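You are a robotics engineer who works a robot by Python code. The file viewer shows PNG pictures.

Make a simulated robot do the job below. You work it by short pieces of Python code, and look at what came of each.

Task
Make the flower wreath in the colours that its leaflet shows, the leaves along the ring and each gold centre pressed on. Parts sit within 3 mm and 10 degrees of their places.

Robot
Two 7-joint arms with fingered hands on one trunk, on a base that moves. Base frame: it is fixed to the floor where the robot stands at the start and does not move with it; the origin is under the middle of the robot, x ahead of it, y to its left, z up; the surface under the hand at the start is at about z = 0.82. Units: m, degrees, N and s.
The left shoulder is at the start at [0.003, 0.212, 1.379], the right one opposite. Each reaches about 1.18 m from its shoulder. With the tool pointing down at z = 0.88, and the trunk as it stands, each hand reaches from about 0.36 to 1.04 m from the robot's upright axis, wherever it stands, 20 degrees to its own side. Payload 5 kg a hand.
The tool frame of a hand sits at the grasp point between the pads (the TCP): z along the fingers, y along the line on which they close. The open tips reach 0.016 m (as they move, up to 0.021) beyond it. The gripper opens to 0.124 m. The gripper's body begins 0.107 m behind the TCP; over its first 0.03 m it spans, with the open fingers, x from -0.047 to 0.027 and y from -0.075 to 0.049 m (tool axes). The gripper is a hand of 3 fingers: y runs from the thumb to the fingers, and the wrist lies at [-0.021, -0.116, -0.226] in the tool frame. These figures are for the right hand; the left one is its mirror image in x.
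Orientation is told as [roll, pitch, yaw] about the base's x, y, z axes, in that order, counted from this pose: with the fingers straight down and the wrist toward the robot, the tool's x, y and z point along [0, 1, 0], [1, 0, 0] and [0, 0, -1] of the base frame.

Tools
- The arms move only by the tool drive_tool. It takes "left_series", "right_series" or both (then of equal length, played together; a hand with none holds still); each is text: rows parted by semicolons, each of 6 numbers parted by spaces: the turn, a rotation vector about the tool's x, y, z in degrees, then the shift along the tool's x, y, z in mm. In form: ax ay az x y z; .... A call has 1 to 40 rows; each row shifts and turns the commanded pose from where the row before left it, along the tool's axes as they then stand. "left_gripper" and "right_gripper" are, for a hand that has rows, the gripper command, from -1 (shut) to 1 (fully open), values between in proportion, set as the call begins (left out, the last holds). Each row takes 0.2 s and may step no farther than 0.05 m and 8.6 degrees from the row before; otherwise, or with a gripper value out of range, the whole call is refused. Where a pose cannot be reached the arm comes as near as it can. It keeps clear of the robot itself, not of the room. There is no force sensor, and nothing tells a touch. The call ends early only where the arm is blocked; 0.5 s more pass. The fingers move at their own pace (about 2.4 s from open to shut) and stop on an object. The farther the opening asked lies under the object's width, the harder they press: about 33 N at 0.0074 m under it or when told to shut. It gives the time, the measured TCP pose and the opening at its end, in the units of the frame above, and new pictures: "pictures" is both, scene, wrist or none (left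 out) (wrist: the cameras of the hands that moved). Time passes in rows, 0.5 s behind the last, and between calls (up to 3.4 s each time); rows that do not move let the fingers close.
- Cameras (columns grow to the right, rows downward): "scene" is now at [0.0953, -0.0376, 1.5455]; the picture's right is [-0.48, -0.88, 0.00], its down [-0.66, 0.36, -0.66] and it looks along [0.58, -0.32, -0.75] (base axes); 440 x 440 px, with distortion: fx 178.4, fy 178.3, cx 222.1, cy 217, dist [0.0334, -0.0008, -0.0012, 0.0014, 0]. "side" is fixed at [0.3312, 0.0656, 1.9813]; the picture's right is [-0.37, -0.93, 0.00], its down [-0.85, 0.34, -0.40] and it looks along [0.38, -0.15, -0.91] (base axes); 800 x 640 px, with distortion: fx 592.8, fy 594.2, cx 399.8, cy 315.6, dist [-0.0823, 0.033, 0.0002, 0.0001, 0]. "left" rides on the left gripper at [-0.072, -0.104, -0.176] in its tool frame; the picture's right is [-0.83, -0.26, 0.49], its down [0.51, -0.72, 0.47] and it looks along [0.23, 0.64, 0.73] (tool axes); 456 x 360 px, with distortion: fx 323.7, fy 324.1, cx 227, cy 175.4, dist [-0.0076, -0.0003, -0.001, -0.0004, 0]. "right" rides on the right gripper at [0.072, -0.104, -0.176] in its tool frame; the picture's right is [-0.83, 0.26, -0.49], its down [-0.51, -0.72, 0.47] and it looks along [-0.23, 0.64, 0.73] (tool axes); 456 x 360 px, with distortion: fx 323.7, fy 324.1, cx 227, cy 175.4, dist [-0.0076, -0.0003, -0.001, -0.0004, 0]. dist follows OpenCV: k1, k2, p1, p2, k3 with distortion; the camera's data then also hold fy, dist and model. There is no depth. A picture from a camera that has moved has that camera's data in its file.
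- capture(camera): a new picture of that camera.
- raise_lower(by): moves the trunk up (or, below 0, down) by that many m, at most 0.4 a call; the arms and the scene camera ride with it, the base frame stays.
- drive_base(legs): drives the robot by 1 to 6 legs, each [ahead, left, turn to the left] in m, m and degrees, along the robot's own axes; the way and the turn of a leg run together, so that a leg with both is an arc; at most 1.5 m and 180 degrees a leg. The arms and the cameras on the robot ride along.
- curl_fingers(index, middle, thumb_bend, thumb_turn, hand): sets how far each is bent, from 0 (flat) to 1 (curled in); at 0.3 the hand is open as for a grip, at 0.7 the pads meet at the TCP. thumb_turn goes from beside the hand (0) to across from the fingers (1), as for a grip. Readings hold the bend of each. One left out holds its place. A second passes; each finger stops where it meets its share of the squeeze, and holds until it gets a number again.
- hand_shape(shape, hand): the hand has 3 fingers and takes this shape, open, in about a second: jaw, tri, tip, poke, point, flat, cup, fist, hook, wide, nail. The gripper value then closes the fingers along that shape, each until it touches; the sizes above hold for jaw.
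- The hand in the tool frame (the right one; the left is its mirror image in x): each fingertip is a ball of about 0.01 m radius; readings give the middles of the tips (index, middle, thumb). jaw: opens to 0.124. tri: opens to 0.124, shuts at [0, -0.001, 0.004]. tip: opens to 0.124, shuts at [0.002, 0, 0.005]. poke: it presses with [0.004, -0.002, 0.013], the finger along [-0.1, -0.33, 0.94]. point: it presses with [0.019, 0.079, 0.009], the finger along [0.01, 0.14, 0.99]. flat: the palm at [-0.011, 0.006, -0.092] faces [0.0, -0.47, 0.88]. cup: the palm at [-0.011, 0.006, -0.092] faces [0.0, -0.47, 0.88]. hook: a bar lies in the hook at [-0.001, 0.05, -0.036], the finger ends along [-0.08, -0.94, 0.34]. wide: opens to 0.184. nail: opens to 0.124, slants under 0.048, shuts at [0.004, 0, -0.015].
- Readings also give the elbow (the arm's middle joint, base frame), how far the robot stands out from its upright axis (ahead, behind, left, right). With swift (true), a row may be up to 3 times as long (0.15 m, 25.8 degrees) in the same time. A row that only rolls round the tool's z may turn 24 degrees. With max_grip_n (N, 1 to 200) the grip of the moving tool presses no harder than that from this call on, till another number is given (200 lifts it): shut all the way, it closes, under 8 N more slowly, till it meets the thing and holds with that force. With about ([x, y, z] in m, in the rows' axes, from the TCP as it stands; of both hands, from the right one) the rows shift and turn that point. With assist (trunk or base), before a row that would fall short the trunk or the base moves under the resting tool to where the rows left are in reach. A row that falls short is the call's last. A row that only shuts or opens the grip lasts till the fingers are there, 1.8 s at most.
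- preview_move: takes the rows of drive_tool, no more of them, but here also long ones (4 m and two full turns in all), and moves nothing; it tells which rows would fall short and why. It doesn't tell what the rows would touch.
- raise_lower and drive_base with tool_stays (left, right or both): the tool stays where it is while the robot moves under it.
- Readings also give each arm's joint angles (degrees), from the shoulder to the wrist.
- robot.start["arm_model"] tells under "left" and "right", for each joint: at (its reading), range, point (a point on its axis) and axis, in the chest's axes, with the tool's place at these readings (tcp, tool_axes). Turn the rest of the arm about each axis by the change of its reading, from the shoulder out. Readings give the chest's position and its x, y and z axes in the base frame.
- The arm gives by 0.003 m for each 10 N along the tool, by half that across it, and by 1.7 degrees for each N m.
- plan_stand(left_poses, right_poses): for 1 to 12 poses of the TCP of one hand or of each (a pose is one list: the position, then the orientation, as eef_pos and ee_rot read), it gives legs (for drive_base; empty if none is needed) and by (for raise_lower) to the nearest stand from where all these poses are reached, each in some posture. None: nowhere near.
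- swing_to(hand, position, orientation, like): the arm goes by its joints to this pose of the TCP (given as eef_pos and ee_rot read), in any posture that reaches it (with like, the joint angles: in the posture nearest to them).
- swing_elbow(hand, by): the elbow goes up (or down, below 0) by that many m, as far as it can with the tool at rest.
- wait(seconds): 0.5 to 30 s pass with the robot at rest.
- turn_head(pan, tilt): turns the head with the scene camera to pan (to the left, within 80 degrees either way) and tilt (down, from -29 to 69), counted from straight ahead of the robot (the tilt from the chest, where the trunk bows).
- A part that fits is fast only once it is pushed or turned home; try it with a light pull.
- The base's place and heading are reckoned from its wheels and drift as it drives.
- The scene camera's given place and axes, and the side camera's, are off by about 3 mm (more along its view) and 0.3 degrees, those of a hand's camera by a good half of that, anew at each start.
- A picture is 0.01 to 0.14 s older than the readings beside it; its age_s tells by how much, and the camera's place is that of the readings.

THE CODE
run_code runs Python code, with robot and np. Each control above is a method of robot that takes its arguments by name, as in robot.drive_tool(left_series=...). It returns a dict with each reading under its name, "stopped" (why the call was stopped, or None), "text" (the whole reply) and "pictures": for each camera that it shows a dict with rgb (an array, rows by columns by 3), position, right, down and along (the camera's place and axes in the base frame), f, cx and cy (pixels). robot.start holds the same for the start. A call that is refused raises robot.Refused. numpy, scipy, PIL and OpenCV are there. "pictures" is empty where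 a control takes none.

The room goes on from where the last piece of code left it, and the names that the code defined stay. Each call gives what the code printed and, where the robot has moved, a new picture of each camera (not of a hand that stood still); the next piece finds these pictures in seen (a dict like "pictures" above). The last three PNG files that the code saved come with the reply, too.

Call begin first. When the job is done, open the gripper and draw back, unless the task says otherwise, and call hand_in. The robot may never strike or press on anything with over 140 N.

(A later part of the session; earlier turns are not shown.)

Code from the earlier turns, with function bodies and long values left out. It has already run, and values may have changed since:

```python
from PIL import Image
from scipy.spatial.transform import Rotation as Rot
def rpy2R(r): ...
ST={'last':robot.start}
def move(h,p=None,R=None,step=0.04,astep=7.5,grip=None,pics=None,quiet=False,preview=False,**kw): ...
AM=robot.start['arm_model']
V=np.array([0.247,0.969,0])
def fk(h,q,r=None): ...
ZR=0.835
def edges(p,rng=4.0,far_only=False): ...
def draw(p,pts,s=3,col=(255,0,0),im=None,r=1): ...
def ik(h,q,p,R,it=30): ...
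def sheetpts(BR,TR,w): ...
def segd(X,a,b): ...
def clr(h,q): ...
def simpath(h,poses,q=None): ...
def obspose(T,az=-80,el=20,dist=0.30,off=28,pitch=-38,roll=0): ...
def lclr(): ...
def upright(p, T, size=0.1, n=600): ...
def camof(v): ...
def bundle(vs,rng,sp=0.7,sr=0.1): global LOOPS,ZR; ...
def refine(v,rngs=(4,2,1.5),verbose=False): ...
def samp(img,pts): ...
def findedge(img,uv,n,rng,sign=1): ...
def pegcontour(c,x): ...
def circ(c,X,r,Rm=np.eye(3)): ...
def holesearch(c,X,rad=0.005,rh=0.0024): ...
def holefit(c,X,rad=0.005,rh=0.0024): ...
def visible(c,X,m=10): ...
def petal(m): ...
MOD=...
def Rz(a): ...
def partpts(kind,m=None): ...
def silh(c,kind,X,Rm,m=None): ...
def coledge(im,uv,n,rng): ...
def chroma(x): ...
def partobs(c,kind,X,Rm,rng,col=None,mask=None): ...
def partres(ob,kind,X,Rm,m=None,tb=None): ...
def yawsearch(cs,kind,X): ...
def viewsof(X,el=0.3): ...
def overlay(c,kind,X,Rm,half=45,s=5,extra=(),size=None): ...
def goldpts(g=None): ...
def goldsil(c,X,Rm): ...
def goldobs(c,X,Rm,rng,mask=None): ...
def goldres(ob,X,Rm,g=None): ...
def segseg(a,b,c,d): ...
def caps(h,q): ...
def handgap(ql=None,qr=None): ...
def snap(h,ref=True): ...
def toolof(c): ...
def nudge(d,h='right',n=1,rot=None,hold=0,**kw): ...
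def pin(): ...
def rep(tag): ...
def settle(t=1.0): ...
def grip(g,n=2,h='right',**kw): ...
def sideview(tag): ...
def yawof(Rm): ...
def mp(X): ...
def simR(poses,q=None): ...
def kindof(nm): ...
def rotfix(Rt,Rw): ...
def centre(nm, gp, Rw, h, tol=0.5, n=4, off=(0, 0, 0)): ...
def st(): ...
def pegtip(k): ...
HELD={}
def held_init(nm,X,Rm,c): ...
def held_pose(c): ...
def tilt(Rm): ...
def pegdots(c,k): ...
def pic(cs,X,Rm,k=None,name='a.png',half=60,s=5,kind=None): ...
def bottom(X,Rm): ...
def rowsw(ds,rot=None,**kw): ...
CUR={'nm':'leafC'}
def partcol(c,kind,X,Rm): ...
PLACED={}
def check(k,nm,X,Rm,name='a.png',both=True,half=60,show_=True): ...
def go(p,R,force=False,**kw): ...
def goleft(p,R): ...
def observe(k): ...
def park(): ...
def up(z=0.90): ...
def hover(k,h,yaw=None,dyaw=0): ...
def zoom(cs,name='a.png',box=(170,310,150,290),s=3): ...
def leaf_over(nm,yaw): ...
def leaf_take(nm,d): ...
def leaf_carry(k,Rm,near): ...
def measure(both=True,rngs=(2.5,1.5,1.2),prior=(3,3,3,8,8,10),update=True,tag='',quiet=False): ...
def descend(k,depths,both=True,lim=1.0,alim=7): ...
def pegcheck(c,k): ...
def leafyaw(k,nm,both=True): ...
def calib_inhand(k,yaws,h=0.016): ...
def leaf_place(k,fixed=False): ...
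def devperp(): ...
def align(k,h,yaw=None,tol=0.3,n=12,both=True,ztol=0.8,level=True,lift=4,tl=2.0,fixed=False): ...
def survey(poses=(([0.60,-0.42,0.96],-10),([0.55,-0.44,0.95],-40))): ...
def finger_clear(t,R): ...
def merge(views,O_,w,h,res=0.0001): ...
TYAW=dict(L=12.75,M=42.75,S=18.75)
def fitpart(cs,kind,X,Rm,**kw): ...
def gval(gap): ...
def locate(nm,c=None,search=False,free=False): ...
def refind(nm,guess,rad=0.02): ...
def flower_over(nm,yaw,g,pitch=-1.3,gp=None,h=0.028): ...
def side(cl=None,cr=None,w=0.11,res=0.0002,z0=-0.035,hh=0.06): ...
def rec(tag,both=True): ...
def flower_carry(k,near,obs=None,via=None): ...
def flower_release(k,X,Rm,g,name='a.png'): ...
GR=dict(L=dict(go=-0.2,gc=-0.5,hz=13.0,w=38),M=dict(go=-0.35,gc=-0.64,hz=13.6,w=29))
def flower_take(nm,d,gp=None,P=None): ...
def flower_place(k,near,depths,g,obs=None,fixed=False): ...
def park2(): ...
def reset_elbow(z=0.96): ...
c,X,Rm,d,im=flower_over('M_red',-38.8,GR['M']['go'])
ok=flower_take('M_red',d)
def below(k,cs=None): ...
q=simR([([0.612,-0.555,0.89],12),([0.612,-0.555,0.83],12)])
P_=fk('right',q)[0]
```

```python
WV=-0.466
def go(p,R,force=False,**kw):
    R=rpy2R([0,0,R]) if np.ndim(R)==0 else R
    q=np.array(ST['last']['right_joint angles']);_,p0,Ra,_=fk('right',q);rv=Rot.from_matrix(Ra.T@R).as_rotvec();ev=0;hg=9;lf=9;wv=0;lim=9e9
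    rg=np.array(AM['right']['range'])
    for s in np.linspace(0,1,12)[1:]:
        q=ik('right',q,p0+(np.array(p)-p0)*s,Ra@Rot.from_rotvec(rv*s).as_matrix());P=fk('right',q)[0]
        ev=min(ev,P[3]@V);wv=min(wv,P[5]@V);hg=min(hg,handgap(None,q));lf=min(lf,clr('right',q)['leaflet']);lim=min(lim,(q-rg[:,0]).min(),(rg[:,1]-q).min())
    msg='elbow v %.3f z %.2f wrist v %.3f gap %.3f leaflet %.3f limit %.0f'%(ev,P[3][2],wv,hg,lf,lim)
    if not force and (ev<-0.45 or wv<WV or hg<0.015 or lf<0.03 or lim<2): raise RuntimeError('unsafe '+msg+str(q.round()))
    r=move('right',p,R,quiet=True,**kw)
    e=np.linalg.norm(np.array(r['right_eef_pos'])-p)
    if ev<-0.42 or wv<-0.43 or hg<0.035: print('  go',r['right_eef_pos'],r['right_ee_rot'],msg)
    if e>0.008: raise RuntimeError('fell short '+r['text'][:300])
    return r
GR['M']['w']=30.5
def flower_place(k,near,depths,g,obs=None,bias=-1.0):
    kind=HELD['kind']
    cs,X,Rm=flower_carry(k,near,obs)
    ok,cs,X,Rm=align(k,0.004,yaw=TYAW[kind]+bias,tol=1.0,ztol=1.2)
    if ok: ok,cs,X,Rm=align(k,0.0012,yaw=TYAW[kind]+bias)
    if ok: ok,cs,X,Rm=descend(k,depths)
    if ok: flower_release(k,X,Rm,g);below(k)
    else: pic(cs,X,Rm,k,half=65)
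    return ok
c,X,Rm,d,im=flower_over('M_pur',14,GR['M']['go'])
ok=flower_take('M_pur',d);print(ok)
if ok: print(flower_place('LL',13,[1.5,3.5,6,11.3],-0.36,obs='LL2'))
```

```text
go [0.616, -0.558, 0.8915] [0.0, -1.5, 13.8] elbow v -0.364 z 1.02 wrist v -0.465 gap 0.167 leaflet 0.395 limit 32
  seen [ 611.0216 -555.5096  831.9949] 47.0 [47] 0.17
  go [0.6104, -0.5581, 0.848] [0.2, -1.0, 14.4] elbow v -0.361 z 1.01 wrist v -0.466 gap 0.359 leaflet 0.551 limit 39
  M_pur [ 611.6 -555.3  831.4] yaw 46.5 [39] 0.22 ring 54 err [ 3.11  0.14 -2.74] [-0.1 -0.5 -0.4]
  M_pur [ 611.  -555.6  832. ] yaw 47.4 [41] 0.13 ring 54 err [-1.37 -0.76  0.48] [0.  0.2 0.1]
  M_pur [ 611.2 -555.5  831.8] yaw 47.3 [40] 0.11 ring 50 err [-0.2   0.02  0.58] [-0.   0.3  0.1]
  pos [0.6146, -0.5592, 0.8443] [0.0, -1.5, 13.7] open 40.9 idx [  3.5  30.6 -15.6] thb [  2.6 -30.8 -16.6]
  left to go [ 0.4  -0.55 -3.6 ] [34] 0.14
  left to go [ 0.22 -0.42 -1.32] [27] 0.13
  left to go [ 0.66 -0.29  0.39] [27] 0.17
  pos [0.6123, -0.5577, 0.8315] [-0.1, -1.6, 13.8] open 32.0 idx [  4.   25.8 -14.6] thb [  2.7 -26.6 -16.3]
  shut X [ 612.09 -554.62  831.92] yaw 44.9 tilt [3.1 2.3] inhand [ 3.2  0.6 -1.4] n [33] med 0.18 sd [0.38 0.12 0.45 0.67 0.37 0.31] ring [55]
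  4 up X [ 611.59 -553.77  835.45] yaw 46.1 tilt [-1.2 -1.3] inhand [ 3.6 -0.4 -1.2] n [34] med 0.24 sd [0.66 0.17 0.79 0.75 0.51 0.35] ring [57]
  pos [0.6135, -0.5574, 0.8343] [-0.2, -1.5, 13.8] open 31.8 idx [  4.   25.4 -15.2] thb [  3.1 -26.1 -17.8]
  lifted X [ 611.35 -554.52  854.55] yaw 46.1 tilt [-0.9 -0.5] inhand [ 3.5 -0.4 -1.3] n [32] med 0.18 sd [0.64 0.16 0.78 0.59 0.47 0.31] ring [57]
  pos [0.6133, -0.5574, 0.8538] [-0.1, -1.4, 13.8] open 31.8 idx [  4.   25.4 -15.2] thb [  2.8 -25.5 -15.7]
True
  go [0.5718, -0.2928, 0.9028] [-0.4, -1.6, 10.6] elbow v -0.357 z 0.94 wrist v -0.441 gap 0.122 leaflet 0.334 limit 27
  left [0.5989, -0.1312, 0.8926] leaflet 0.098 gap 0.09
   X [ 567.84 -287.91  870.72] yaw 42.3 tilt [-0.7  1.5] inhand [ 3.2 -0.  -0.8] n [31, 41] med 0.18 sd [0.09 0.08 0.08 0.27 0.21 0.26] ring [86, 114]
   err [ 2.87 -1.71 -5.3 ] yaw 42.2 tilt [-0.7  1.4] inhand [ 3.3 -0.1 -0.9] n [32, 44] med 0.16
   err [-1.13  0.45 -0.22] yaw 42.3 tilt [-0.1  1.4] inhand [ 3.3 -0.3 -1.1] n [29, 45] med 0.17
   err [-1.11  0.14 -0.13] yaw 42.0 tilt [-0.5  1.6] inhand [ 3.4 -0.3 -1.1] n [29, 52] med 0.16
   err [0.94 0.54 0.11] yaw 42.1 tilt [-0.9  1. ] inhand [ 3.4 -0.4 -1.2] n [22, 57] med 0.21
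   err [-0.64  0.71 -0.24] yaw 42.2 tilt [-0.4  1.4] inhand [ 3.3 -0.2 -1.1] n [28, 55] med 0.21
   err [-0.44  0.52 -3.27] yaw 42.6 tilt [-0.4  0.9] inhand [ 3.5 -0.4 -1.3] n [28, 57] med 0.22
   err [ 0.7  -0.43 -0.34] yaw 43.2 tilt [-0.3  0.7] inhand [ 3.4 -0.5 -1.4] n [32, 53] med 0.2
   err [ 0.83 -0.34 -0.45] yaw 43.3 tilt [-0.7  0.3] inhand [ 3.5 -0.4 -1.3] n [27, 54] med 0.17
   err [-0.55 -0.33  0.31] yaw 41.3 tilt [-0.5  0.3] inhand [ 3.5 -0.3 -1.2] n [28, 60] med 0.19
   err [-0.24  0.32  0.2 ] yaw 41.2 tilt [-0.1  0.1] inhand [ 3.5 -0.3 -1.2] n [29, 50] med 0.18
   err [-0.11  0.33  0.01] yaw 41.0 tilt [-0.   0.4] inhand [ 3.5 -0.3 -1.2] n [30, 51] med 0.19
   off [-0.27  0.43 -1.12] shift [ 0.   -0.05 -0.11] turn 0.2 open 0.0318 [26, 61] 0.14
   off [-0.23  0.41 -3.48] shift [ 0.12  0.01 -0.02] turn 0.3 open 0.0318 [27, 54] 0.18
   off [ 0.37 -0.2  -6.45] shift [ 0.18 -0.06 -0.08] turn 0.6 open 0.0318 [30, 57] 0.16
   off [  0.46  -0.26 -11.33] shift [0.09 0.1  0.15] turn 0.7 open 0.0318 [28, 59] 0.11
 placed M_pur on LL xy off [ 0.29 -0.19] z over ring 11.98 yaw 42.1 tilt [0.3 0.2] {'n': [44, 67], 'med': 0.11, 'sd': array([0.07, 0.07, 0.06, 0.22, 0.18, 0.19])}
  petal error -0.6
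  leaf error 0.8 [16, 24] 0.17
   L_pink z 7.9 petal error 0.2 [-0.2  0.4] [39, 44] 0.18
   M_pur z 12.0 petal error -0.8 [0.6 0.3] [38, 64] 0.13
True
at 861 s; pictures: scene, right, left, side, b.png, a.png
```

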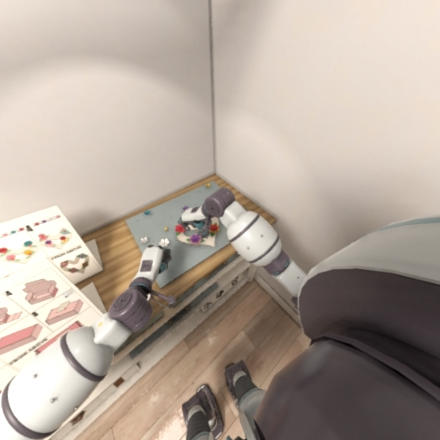

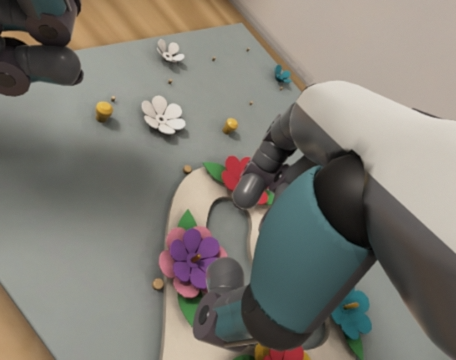

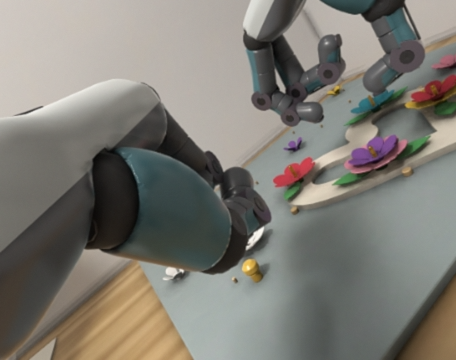

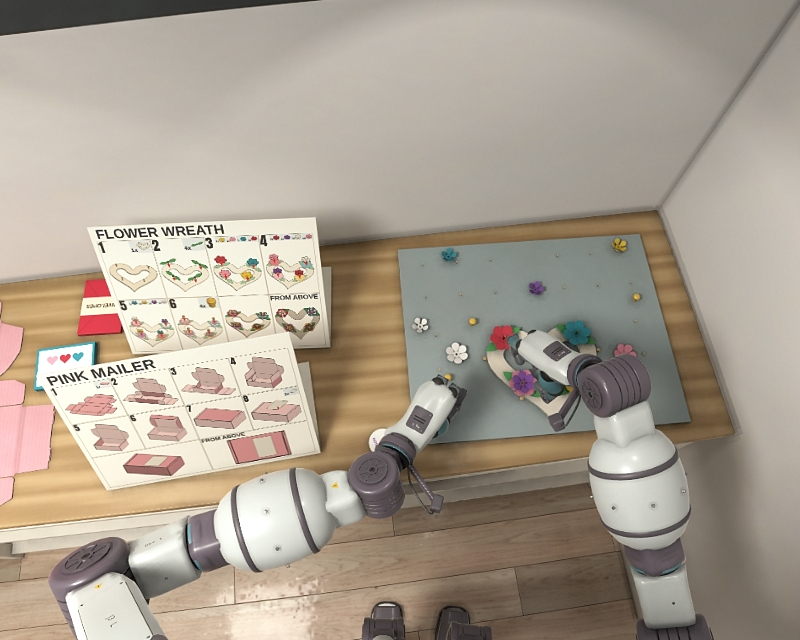

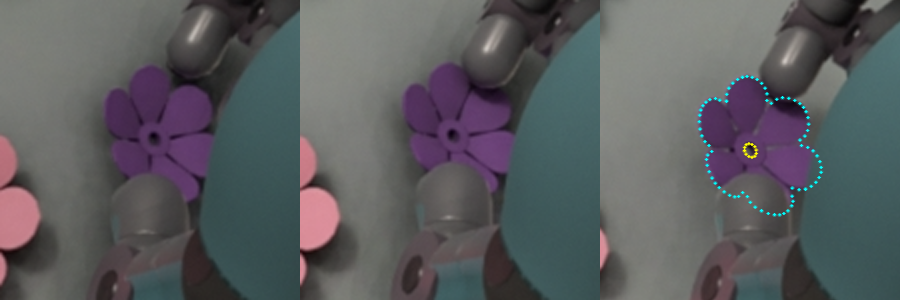

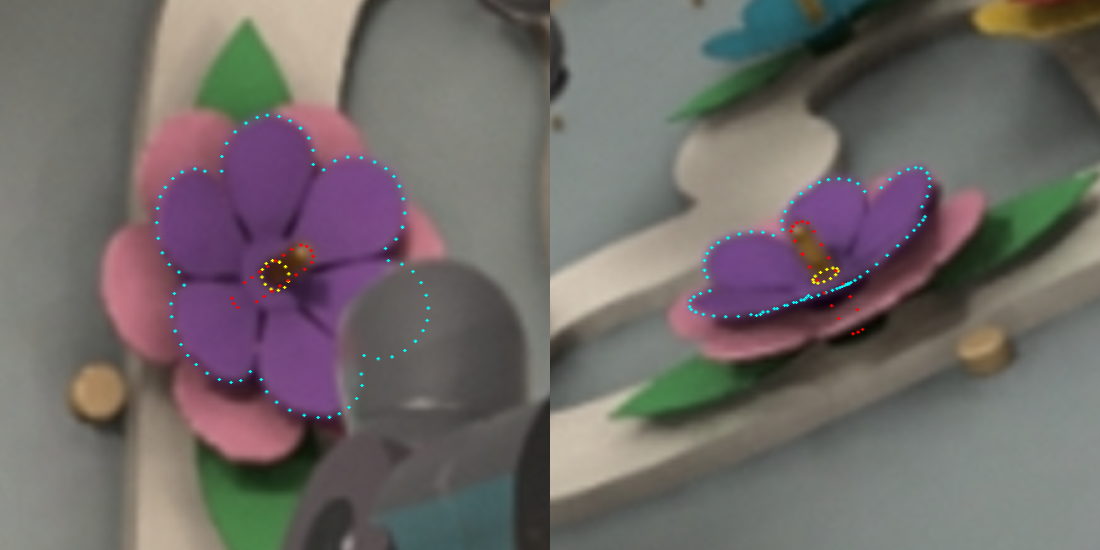

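```python
up(0.90)
c,X,Rm,d,im=flower_over('M_pink',-28.3,GR['M']['go'])
ok=flower_take('M_pink',d);print(ok)
if ok: print(flower_place('UL',13,[1.5,3.5,6,11.3],-0.36))
```

```text
seen [ 549.5255 -518.7026  832.0002] 1.8 [54] 0.09
  M_pink [ 549.3 -518.5  832.2] yaw 1.7 [45] 0.09 ring 39 err [ 0.    1.24 -1.38] [ 0.2 -0.1  0.3]
  M_pink [ 549.3 -518.7  832.4] yaw 1.6 [47] 0.15 ring 38 err [ 0.25  0.84 -1.01] [ 0.3 -0.2  0.3]
  M_pink [ 549.4 -518.5  832. ] yaw 1.7 [43] 0.12 ring 39 err [-0.23 -0.12  0.68] [ 0.1 -0.1  0.3]
  pos [0.5498, -0.5217, 0.8446] [-0.1, -1.4, -28.6] open 39.9 idx [  4.2  30.3 -15.2] thb [  2.9 -31.3 -17.2]
  left to go [ 0.03 -0.43 -4.03] [39] 0.13
  left to go [-0.17 -0.03  0.13] [33] 0.1
  pos [0.5508, -0.5226, 0.8324] [-0.1, -1.4, -28.6] open 31.5 idx [  4.4  26.2 -15.7] thb [  3.  -26.3 -16.8]
  shut X [ 550.58 -518.12  832.71] yaw 2.4 tilt [ 1.  -0.2] inhand [ 3.8  0.1 -1.4] n [39] med 0.12 sd [0.22 0.32 0.45 0.41 0.48 0.26] ring [38]
  4 up X [ 550.67 -518.17  835.93] yaw 2.3 tilt [1.7 0.4] inhand [ 3.7 -0.  -1.5] n [41] med 0.07 sd [0.32 0.47 0.67 0.45 0.47 0.25] ring [40]
  pos [0.5493, -0.5211, 0.834] [-0.1, -1.4, -28.6] open 31.2 idx [  4.4  26.2 -15.7] thb [  3.  -26.3 -16.8]
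  lifted X [ 550.7 -518.4  856.3] yaw 2.5 tilt [2.2 0.6] inhand [ 3.7 -0.1 -1.5] n [30] med 0.09 sd [0.33 0.51 0.71 0.53 0.58 0.27] ring [40]
  pos [0.5494, -0.5219, 0.8564] [-0.1, -1.4, -28.6] open 31.2 idx [  4.8  25.8 -13.9] thb [  3.  -26.3 -16.8]
True
  left [0.6802, -0.1543, 0.8844] leaflet 0.063 gap 0.072
   X [ 673.09 -294.67  871.96] yaw 43.0 tilt [1.3 0.3] inhand [ 4.   0.  -1.3] n [36, 64] med 0.15 sd [0.09 0.07 0.06 0.22 0.19 0.21] ring [57, 66]
   err [-0.27 -1.15 -6.47] yaw 43.0 tilt [1.5 0.3] inhand [ 4.   0.  -1.3] n [34, 60] med 0.13
   err [-1.28  0.3  -0.39] yaw 42.8 tilt [1.5 1.3] inhand [ 3.6  0.4 -0.8] n [34, 57] med 0.14
   err [ 0.89 -0.9  -0.74] yaw 42.6 tilt [1.5 1.1] inhand [ 3.7  0.1 -1.1] n [37, 53] med 0.14
   err [-0.92 -0.55 -0.78] yaw 42.9 tilt [1.1 1. ] inhand [ 3.6  0.4 -0.9] n [35, 56] med 0.13
   err [0.21 0.26 0.83] yaw 42.7 tilt [1.4 1. ] inhand [ 3.7  0.2 -1.1] n [36, 58] med 0.17
   err [ 0.15  0.21 -1.9 ] yaw 42.8 tilt [1.4 0.9] inhand [ 3.8  0.1 -1.2] n [37, 61] med 0.18
   err [ 0.33  0.87 -0.05] yaw 42.8 tilt [1.2 0.9] inhand [ 3.7  0.2 -1.1] n [34, 61] med 0.16
   err [-0.55 -1.06 -0.25] yaw 42.7 tilt [1. 1.] inhand [ 3.6  0.4 -0.8] n [27, 56] med 0.14
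   err [0.54 0.94 0.33] yaw 42.9 tilt [1.7 1.4] inhand [ 3.7  0.1 -1.2] n [34, 53] med 0.19
   err [-0.1  -0.36 -0.32] yaw 41.6 tilt [-0.8 -0.7] inhand [ 3.6  0.4 -0.7] n [34, 51] med 0.11
   err [-0.68  0.64 -0.47] yaw 41.5 tilt [-0.7 -0.7] inhand [ 3.6  0.4 -0.7] n [35, 66] med 0.18
   err [ 1.05 -0.08 -0.69] yaw 41.7 tilt [-0.5 -0.7] inhand [ 3.8  0.  -1.3] n [34, 57] med 0.2
   err [-0.59 -0.24  0.36] yaw 41.5 tilt [-0.4 -0.5] inhand [ 3.5  0.5 -0.6] n [35, 60] med 0.17
   err [-0.62 -0.12 -0.15] yaw 41.5 tilt [-0.6 -0.4] inhand [ 3.6  0.4 -0.8] n [38, 55] med 0.14
   err [0.53 0.01 0.6 ] yaw 41.7 tilt [-0.4 -0.5] inhand [ 3.8  0.1 -1.3] n [32, 52] med 0.16
   err [-0.03 -0.06 -0.33] yaw 41.6 tilt [-0.7 -0.8] inhand [ 3.6  0.3 -0.9] n [33, 60] med 0.17
   off [-0.27  0.2  -1.26] shift [ 0.17 -0.25 -0.44] turn 0.4 open 0.0312 [36, 44] 0.13
   off [ 0.01  0.16 -4.03] shift [ 0.08 -0.13 -0.27] turn 0.3 open 0.031 [35, 47] 0.14
   off [-0.2   0.21 -5.95] shift [ 0.12 -0.28 -0.37] turn 0.2 open 0.031 [33, 45] 0.14
   off [  0.22  -0.02 -12.05] shift [ 0.01 -0.04 -0.15] turn 0.6 open 0.031 [32, 46] 0.12
 placed M_pink on UL xy off [ 0.36 -0.42] z over ring 11.69 yaw 47.3 tilt [-0.3  0.4] {'n': [49, 65], 'med': 0.11, 'sd': array([0.07, 0.06, 0.06, 0.17, 0.15, 0.17])}
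  petal error 4.5
  leaf error 1.1 [8, 17] 0.17
   L_red z 7.6 petal error -0.6 [0.2 0.5] [34, 48] 0.14
   M_pink z 11.7 petal error 4.5 [-0.3  0.3] [51, 63] 0.09
True
at 931 s; pictures: scene, right, left, side, b.png, a.png
```

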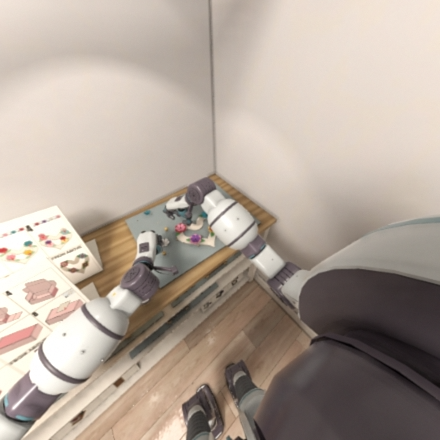

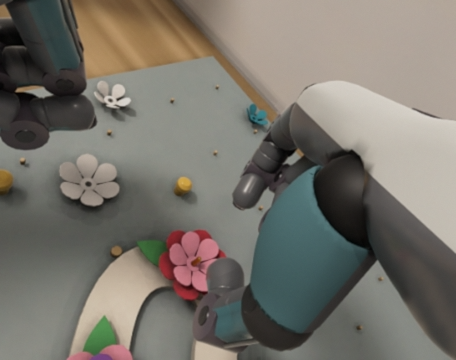

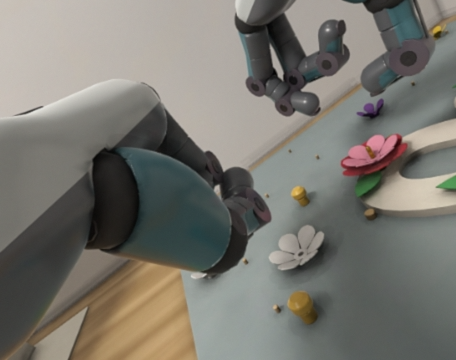

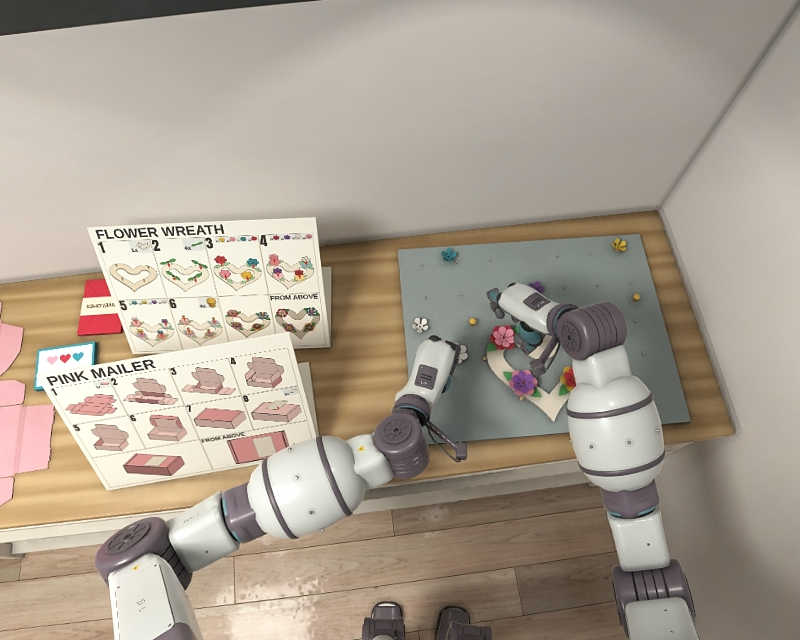

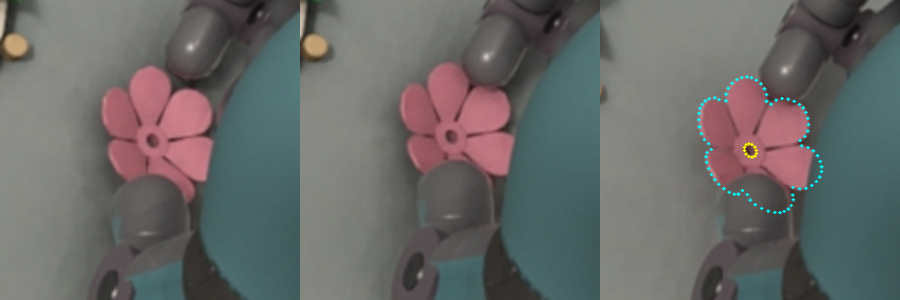

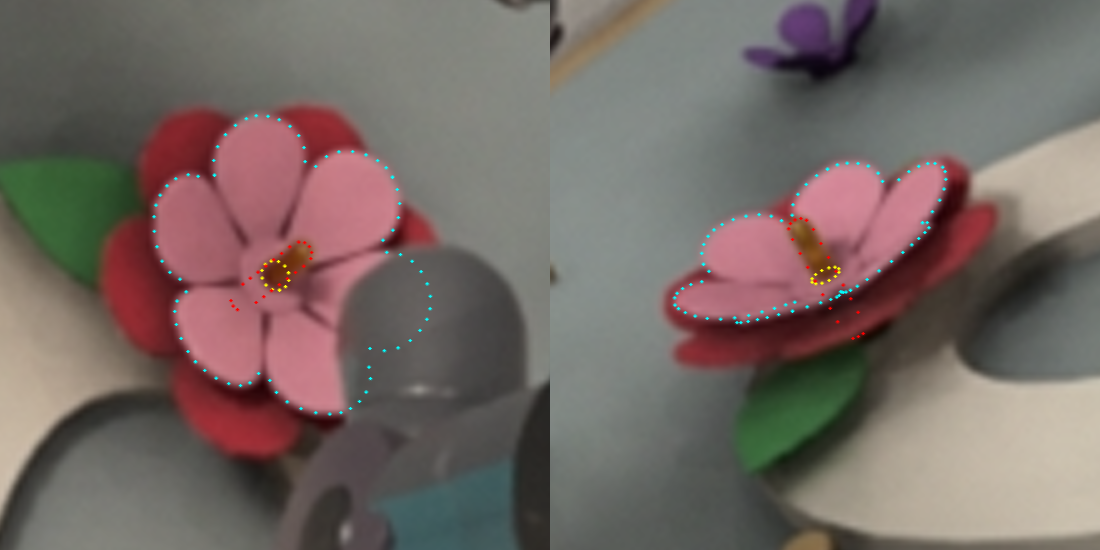

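```python
up(0.90);park2()
c,X,Rm,d,im=flower_over('M_wht',16,GR['M']['go'])
ok=flower_take('M_wht',d);print(ok)
if ok: print(flower_place('UR',13,[1.5,3.5,6,11.3],-0.36,bias=-2.5))
```

```text
parked [0.5123, 0.0009, 0.9198]
  seen [ 680.7927 -193.6303  832.0155] 45.9 [60] 0.09
  M_wht [ 682.2 -193.9  831.7] yaw 45.8 [44] 0.1 ring 0 err [ 0.32  0.25 -2.49] [-0.1 -0.2 -0.3]
  M_wht [ 682.  -195.   832.6] yaw 46.0 [47] 0.1 ring 0 err [ 0.91  0.13 -0.67] [-0.1 -0.1 -0.3]
  M_wht [ 683.2 -192.6  832.4] yaw 46.0 [40] 0.09 ring 0 err [ 0.08 -0.42  0.41] [-0.1 -0.1 -0.3]
  pos [0.6842, -0.1964, 0.8437] [0.1, -1.2, 16.2] open 39.9 idx [  3.4  30.7 -14.1] thb [  2.6 -31.2 -17.4]
  left to go [ 0.84 -1.39 -2.86] [35] 0.1
  left to go [ 0.75  0.32 -0.42] [36] 0.08
  pos [0.6828, -0.1974, 0.8321] [0.1, -1.2, 16.2] open 31.2 idx [  3.7  26.1 -15.1] thb [  3.  -26.2 -17.1]
  shut X [ 684.04 -193.39  832.43] yaw 47.3 tilt [0.5 1.1] inhand [ 3.4  0.7 -0.9] n [36] med 0.1 sd [0.4  0.11 0.46 0.57 0.39 0.31] ring [0]
  4 up X [ 684.17 -193.78  835.78] yaw 47.5 tilt [0.4 1. ] inhand [ 3.5  0.5 -1. ] n [34] med 0.11 sd [0.64 0.13 0.74 0.62 0.52 0.31] ring [0]
  pos [0.6844, -0.1969, 0.8342] [0.1, -1.2, 16.2] open 30.7 idx [  3.7  26.1 -15.1] thb [  3.  -26.2 -17.1]
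  lifted X [ 683.07 -192.32  856.89] yaw 47.4 tilt [1.  1.9] inhand [ 3.5  0.4 -1.2] n [31] med 0.1 sd [0.63 0.14 0.74 0.66 0.52 0.32] ring [0]
  pos [0.6839, -0.196, 0.8557] [0.1, -1.2, 16.2] open 30.7 idx [  3.7  26.1 -15.1] thb [  3.  -26.2 -17.1]
True
  left [0.649, -0.2826, 0.902] leaflet 0.045 gap 0.09
   X [ 626.42 -441.53  869.87] yaw 42.6 tilt [1. 1.] inhand [ 3.6  0.3 -0.8] n [32, 54] med 0.15 sd [0.09 0.07 0.07 0.22 0.23 0.22] ring [133, 172]
   err [ 0.74 -1.4  -4.39] yaw 42.7 tilt [1.1 1.1] inhand [ 3.6  0.3 -0.8] n [24, 53] med 0.11
   err [-0.06 -0.45 -1.1 ] yaw 40.2 tilt [-0.4  0.5] inhand [ 3.6  0.3 -1. ] n [30, 55] med 0.15
   err [-0.12 -0.41 -3.84] yaw 40.0 tilt [-0.4  0.6] inhand [ 3.6  0.3 -0.9] n [34, 58] med 0.15
   err [-0.59 -1.33 -0.67] yaw 39.9 tilt [-0.6  0.7] inhand [ 3.5  0.6 -0.7] n [35, 57] med 0.13
   err [ 0.49 -0.21  0.74] yaw 40.0 tilt [-0.5  0.7] inhand [ 3.5  0.5 -0.7] n [34, 53] med 0.13
   err [0.2  0.39 0.34] yaw 40.0 tilt [-0.3  0.7] inhand [ 3.5  0.5 -0.7] n [31, 60] med 0.14
   err [ 0.84 -0.3  -0.14] yaw 40.2 tilt [-0.4  0.6] inhand [ 3.5  0.4 -0.7] n [29, 52] med 0.11
   err [-0.58 -0.24  0.3 ] yaw 40.0 tilt [-0.4  0.7] inhand [ 3.5  0.5 -0.8] n [28, 62] med 0.14
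   err [ 0.23  0.48 -0.24] yaw 39.9 tilt [-0.4  0.7] inhand [ 3.5  0.4 -0.8] n [25, 60] med 0.14
   err [-0.05  0.25 -0.77] yaw 40.0 tilt [-0.3  0.6] inhand [ 3.6  0.4 -0.9] n [30, 58] med 0.13
   off [-0.14 -0.03 -1.88] shift [-0.1   0.15  0.19] turn 0.4 open 0.0307 [29, 54] 0.1
   off [-0.15 -0.07 -3.1 ] shift [-0.09  0.1   0.11] turn 0.3 open 0.0307 [33, 55] 0.11
   off [-0.08  0.05 -6.91] shift [-0.08  0.12  0.16] turn 0.3 open 0.0307 [28, 52] 0.11
   off [ -0.01  -0.04 -11.27] shift [-0.12  0.15  0.17] turn 0.3 open 0.0307 [30, 47] 0.11
 placed M_wht on UR xy off [-0.04 -0.06] z over ring 11.97 yaw 44.8 tilt [-0.3  0.7] {'n': [50, 68], 'med': 0.08, 'sd': array([0.06, 0.06, 0.06, 0.17, 0.17, 0.18])}
  petal error 2.1
  leaf error -1.3 [12, 24] 0.11
   L_teal z 7.8 petal error 2.7 [-0.1  0.3] [33, 42] 0.11
   M_wht z 12.0 petal error 2.2 [-0.3  0.8] [50, 61] 0.09
True
at 991 s; pictures: scene, right, left, side, b.png, a.png
```

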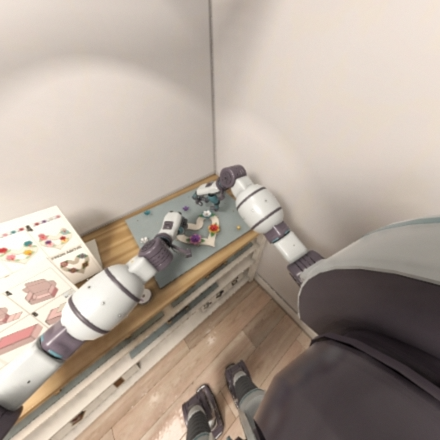

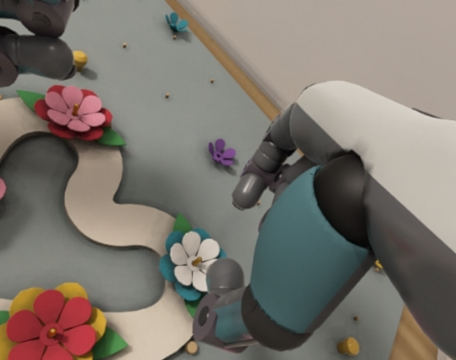

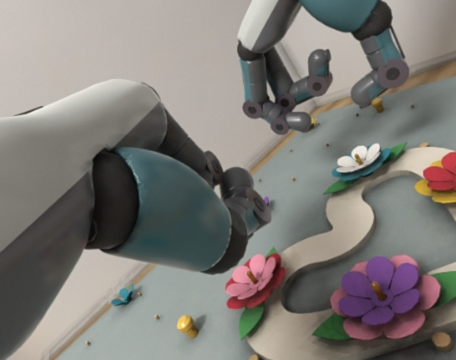

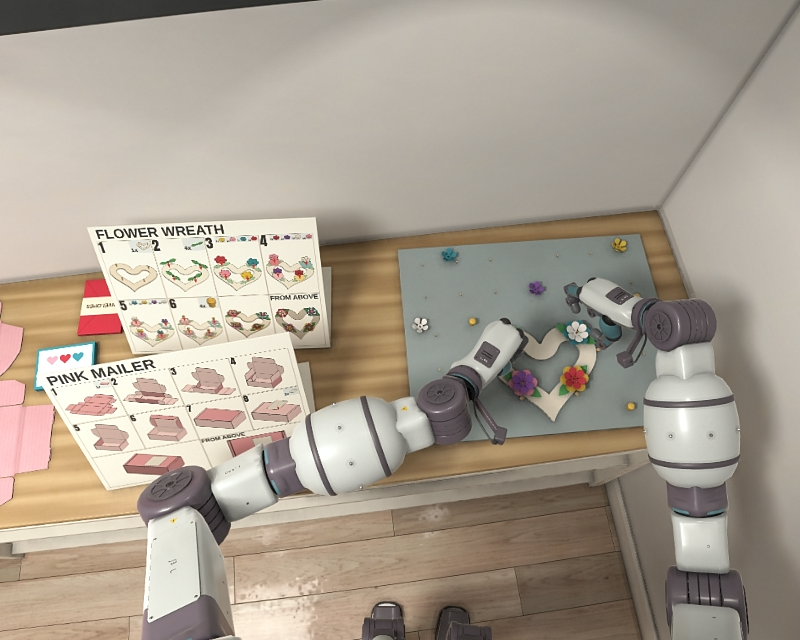

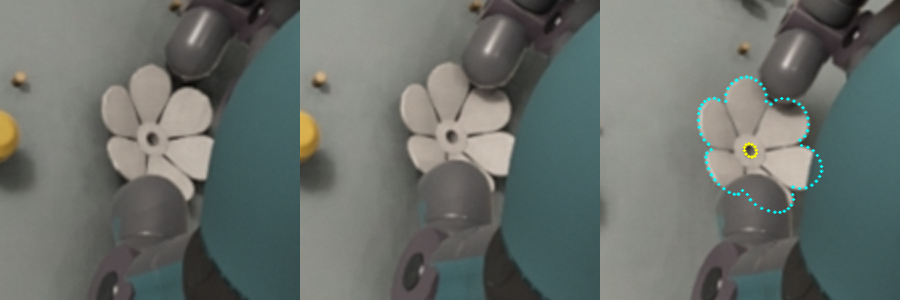

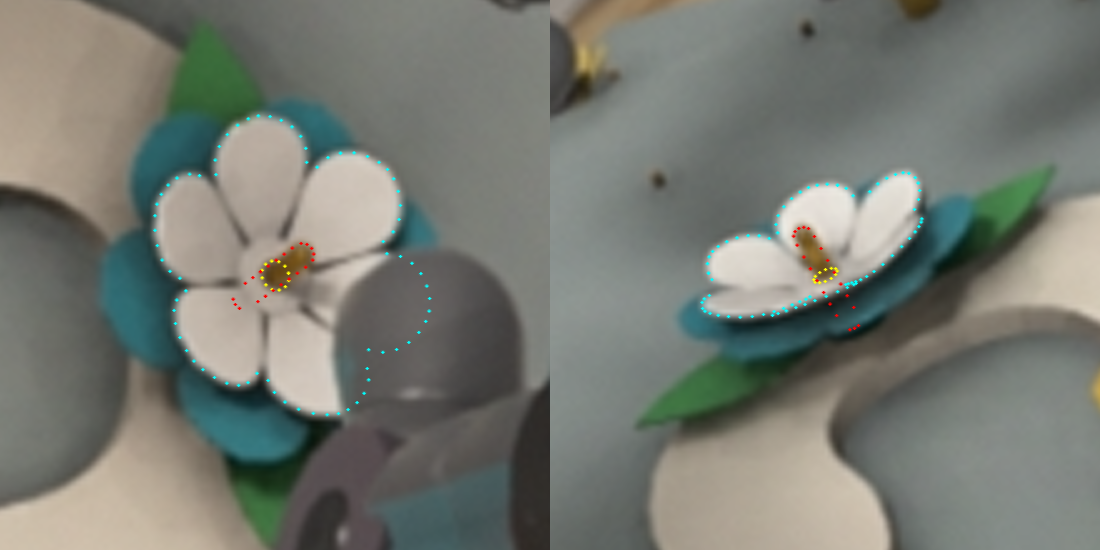

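```python
def solid(kind,th=1.1):
    m=MOD[kind]['m'].copy();m[5]=th;top,bot=partpts(kind,m);P=[]
    for A in (top,bot):
        for i in range(len(A)):
            a=A[i];b=np.vstack([a,a[:1]]);s=np.linspace(0,len(a),200);o=np.c_[[np.interp(s,np.arange(len(b)),b[:,j]) for j in range(3)]].T
            ctr=o.mean(0)
            for f in (1,.95,.9,.8,.7,.6,.4): P.append(ctr+(o-ctr)*f)
    return np.vstack(P)*1000
def profile(kind,ang,hs):
    P=solid(kind)@Rz(-ang).T;out=[]
    for h in hs:
        q=100-P[:,1]**2-(P[:,2]-h)**2;rb=(P[q>0,0]+np.sqrt(q[q>0])).max() if (q>0).any() else 0
        m=(np.abs(P[:,1])<5)&(P[:,2]<h-9.3)&(P[:,2]>h-11.3);rn=P[m,0].max()+6 if m.any() else 0
        out.append('%.0f:%.1f/%.1f'%(h,rb,rn))
    return ' '.join(out)
hs=np.arange(7,20,1.0)
print('L notch',profile('L',30,hs));print('M notch',profile('M',30,hs))
for a in (36,27,18,9,0): print('S',a,profile('S',a,hs))
```

```text
L notch 7:34.5/0.0 8:34.2/16.0 9:34.0/19.4 10:33.5/22.2 11:33.0/24.4 12:32.2/26.5 13:31.2/28.7 14:29.8/31.0 15:26.9/31.8 16:0.0/31.8 17:0.0/31.6 18:0.0/0.0 19:0.0/0.0
M notch 7:29.8/0.0 8:29.6/11.7 9:29.3/14.2 10:28.9/16.5 11:28.5/18.9 12:27.9/21.1 13:27.1/23.2 14:26.0/25.3 15:24.4/26.6 16:0.0/27.0 17:0.0/27.0 18:0.0/26.6 19:0.0/0.0
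S 36 7:24.1/10.9 8:23.9/12.2 9:23.7/13.6 10:23.2/15.0 11:22.8/16.4 12:22.2/17.8 13:21.5/19.0 14:20.4/20.1 15:18.9/20.9 16:15.5/21.3 17:-11.3/21.3 18:-13.3/20.8 19:0.0/-9.5
S 27 7:25.6/11.2 8:25.6/12.5 9:25.4/13.8 10:25.1/15.2 11:24.7/16.6 12:24.1/18.0 13:23.5/19.3 14:22.7/20.4 15:21.7/21.4 16:20.2/22.2 17:17.4/22.4 18:-13.7/22.4 19:0.0/21.8
S 18 7:26.7/11.4 8:26.7/12.6 9:26.6/13.9 10:26.3/15.2 11:26.0/16.5 12:25.5/17.9 13:24.9/19.2 14:24.2/20.3 15:23.3/21.4 16:22.2/22.5 17:20.5/23.0 18:0.0/23.0 19:0.0/23.0
S 9 7:27.3/11.5 8:27.3/12.6 9:27.2/13.7 10:27.0/15.0 11:26.7/16.2 12:26.3/17.5 13:25.8/18.7 14:25.0/19.9 15:24.2/21.1 16:23.2/22.3 17:21.9/23.4 18:19.7/23.4 19:0.0/23.4
S 0 7:27.5/11.5 8:27.5/12.7 9:27.5/13.7 10:27.3/14.8 11:27.0/15.9 12:26.6/17.0 13:26.1/18.2 14:25.4/19.7 15:24.5/20.9 16:23.6/22.1 17:22.3/23.4 18:20.3/23.5 19:0.0/23.5
at 991 s; pictures: none, as the robot has not moved
```

```python
GR['S']=dict(go=-0.48,gc=-0.76,hz=14.6,w=23.2)
GPS=np.array([0.0033,0.0018,-0.0153])
up(0.90);park()
c,X,Rm,d,im=flower_over('S_pur',-5.4,GR['S']['go'],pitch=0.8,gp=GPS);Image.fromarray(im).save('a.png')
if abs((yawof(Rm)-30.6+36)%72-36)<3: ok=flower_take('S_pur',d,gp=GPS);print(ok)
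```

```text
parked [0.5365, -0.0887, 0.9987]
  seen [ 754.8706 -412.975   832.0023] 30.8 [71] 0.13
  S_pur [ 754.7 -413.7  832.2] yaw 30.9 [61] 0.13 ring 0 err [-0.99 -1.06 -2.66] [0.1 0.2 0.1]
  S_pur [ 754.8 -414.   832. ] yaw 30.9 [58] 0.16 ring 0 err [-0.12 -0.38 -0.64] [0.1 0.1 0.1]
  pos [0.7521, -0.4161, 0.8447] [-0.1, 0.6, -5.6] open 33.7 idx [  4.1  28.  -15.3] thb [  3.2 -27.  -17.4]
  left to go [ 0.27 -0.69 -3.21] [51] 0.13
  left to go [ 1.22 -1.75 -0.08] [49] 0.21
  left to go [ 1.64 -0.13 -0.54] [56] 0.2
  pos [0.7504, -0.4176, 0.8318] [-0.1, 0.6, -5.6] open 24.5 idx [  5.   21.  -15.4] thb [  3.3 -23.2 -15.8]
  shut X [ 753.74 -413.85  833.03] yaw 32.8 tilt [-1.6 -1.3] inhand [ 3.7  2.2 -0.1] n [59] med 0.28 sd [0.26 0.22 0.43 0.6  0.69 0.3 ] ring [0]
  4 up X [ 753.68 -412.19  835.97] yaw 32.8 tilt [-2.3 -0.8] inhand [ 4.1  1.4 -0.4] n [57] med 0.18 sd [0.39 0.3  0.65 0.53 0.64 0.29] ring [0]
  pos [0.7515, -0.4168, 0.8362] [-0.1, 0.6, -5.6] open 23.9 idx [  4.4  21.9 -13.4] thb [  2.8 -22.3 -16.8]
  lifted X [ 755.63 -411.63  853.25] yaw 31.9 tilt [-3.6  0.1] inhand [4.1 1.7 0.2] n [56] med 0.17 sd [0.38 0.31 0.62 0.62 0.69 0.3 ] ring [0]
  pos [0.752, -0.4177, 0.8551] [-0.1, 0.6, -5.6] open 23.9 idx [  4.4  21.9 -13.4] thb [  2.8 -22.3 -16.8]
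True
at 1013 s; pictures: scene, right, left, side, a.png, b.png
```

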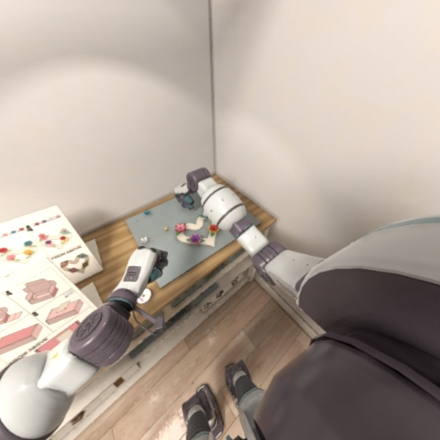

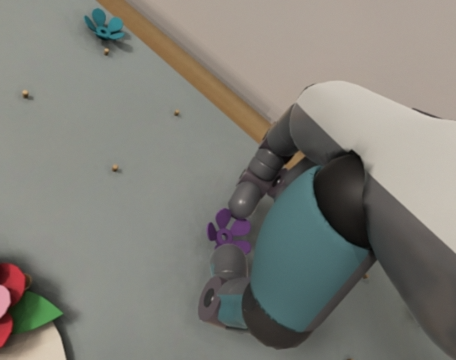

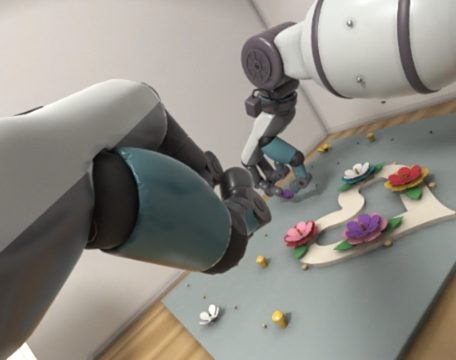

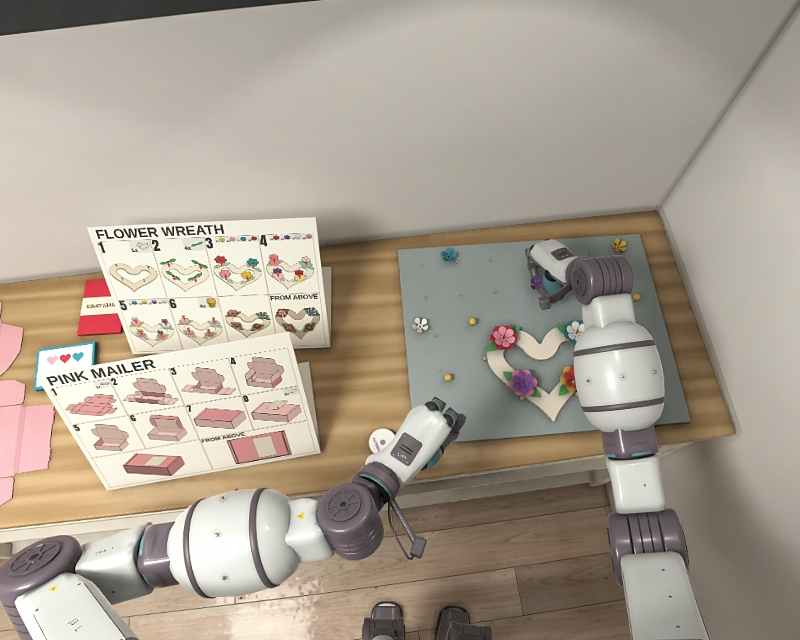

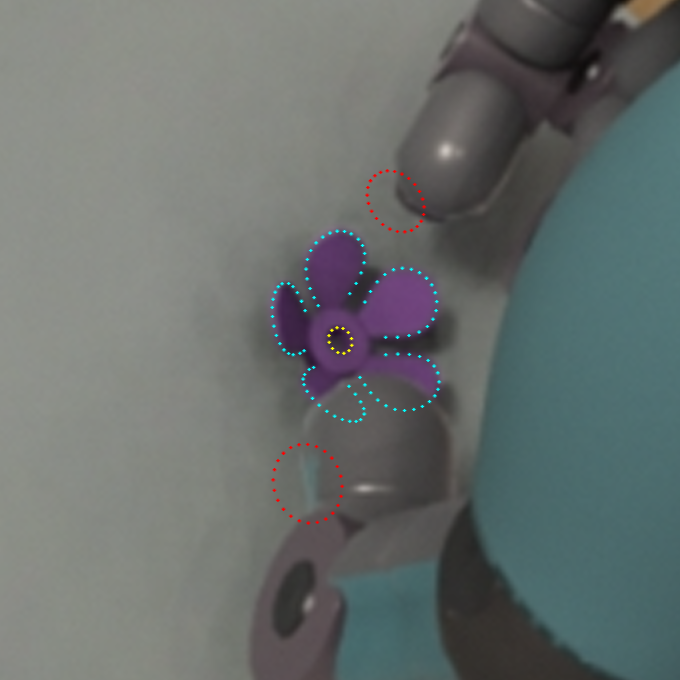

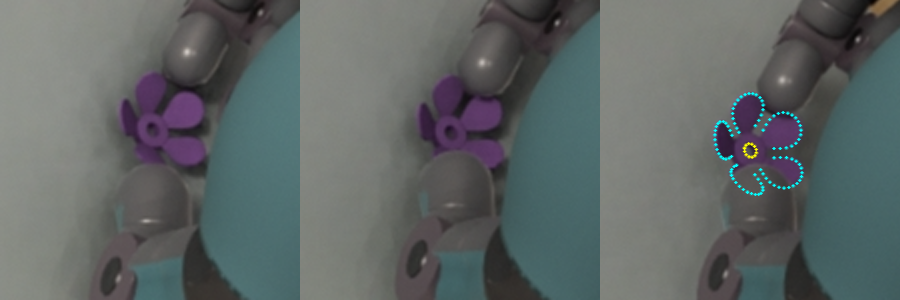

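```python
print(flower_place('UR',-17,[1.5,3.5,5.5,7.6],-0.5,bias=-2))
```

```text
left [0.6539, -0.2841, 0.8977] leaflet 0.041 gap 0.097
   X [ 627.34 -444.52  871.11] yaw 18.0 tilt [-3.2  4.7] inhand [3.6 2.3 0.7] n [40, 46] med 0.17 sd [0.1  0.11 0.12 0.38 0.62 0.29] ring [129, 168]
   err [-0.65  1.86 -5.5 ] yaw 18.4 tilt [-3.3  4. ] inhand [3.5 2.4 0.8] n [52, 49] med 0.18
   err [ 0.31 -0.97 -0.64] yaw 16.4 tilt [0.7 0.3] inhand [3.9 2.  0.4] n [47, 49] med 0.18
   err [-0.35 -0.16  0.14] yaw 16.3 tilt [-0.7 -0.4] inhand [3.7 2.3 0.9] n [46, 48] med 0.17
   err [-0.32 -0.18 -2.69] yaw 16.4 tilt [-0.6 -0.5] inhand [3.7 2.2 0.8] n [42, 47] med 0.15
   err [ 0.52 -0.86  0.14] yaw 16.4 tilt [0.1 0.3] inhand [3.8 2.1 0.6] n [45, 47] med 0.14
   err [-0.07  0.02 -1.03] yaw 16.4 tilt [0. 0.] inhand [3.7 2.3 0.8] n [38, 54] med 0.16
   err [ 0.03 -0.14  0.7 ] yaw 16.1 tilt [-0.1  0.3] inhand [3.9 2.1 0.5] n [39, 41] med 0.16
   off [-0.35  0.26 -1.06] shift [ 0.04 -0.19 -0.35] turn 1.6 open 0.024 [46, 39] 0.17
   off [-0.34  0.05 -3.15] shift [-0.14 -0.05 -0.28] turn 2.4 open 0.024 [43, 44] 0.14
   off [-0.33  0.06 -5.17] shift [-0.12 -0.08 -0.28] turn 2.2 open 0.024 [39, 46] 0.13
   off [-0.31  0.11 -7.41] shift [-0.01 -0.25 -0.38] turn 1.7 open 0.024 [50, 45] 0.15
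 placed S_pur on UR xy off [-0.52  0.07] z over ring 16.66 yaw 13.0 tilt [ 1.7 -2. ] {'n': [62, 57], 'med': 0.2, 'sd': array([0.07, 0.1 , 0.11, 0.42, 0.34, 0.23])}
  petal error -5.7
  leaf error -0.6 [10, 19] 0.12
   L_teal z 7.7 petal error 3.1 [-0.1  0.1] [29, 41] 0.14
   M_wht z 11.7 petal error 2.4 [-0.2  1. ] [53, 51] 0.12
True
at 1042 s; pictures: scene, right, left, side, a.png
```

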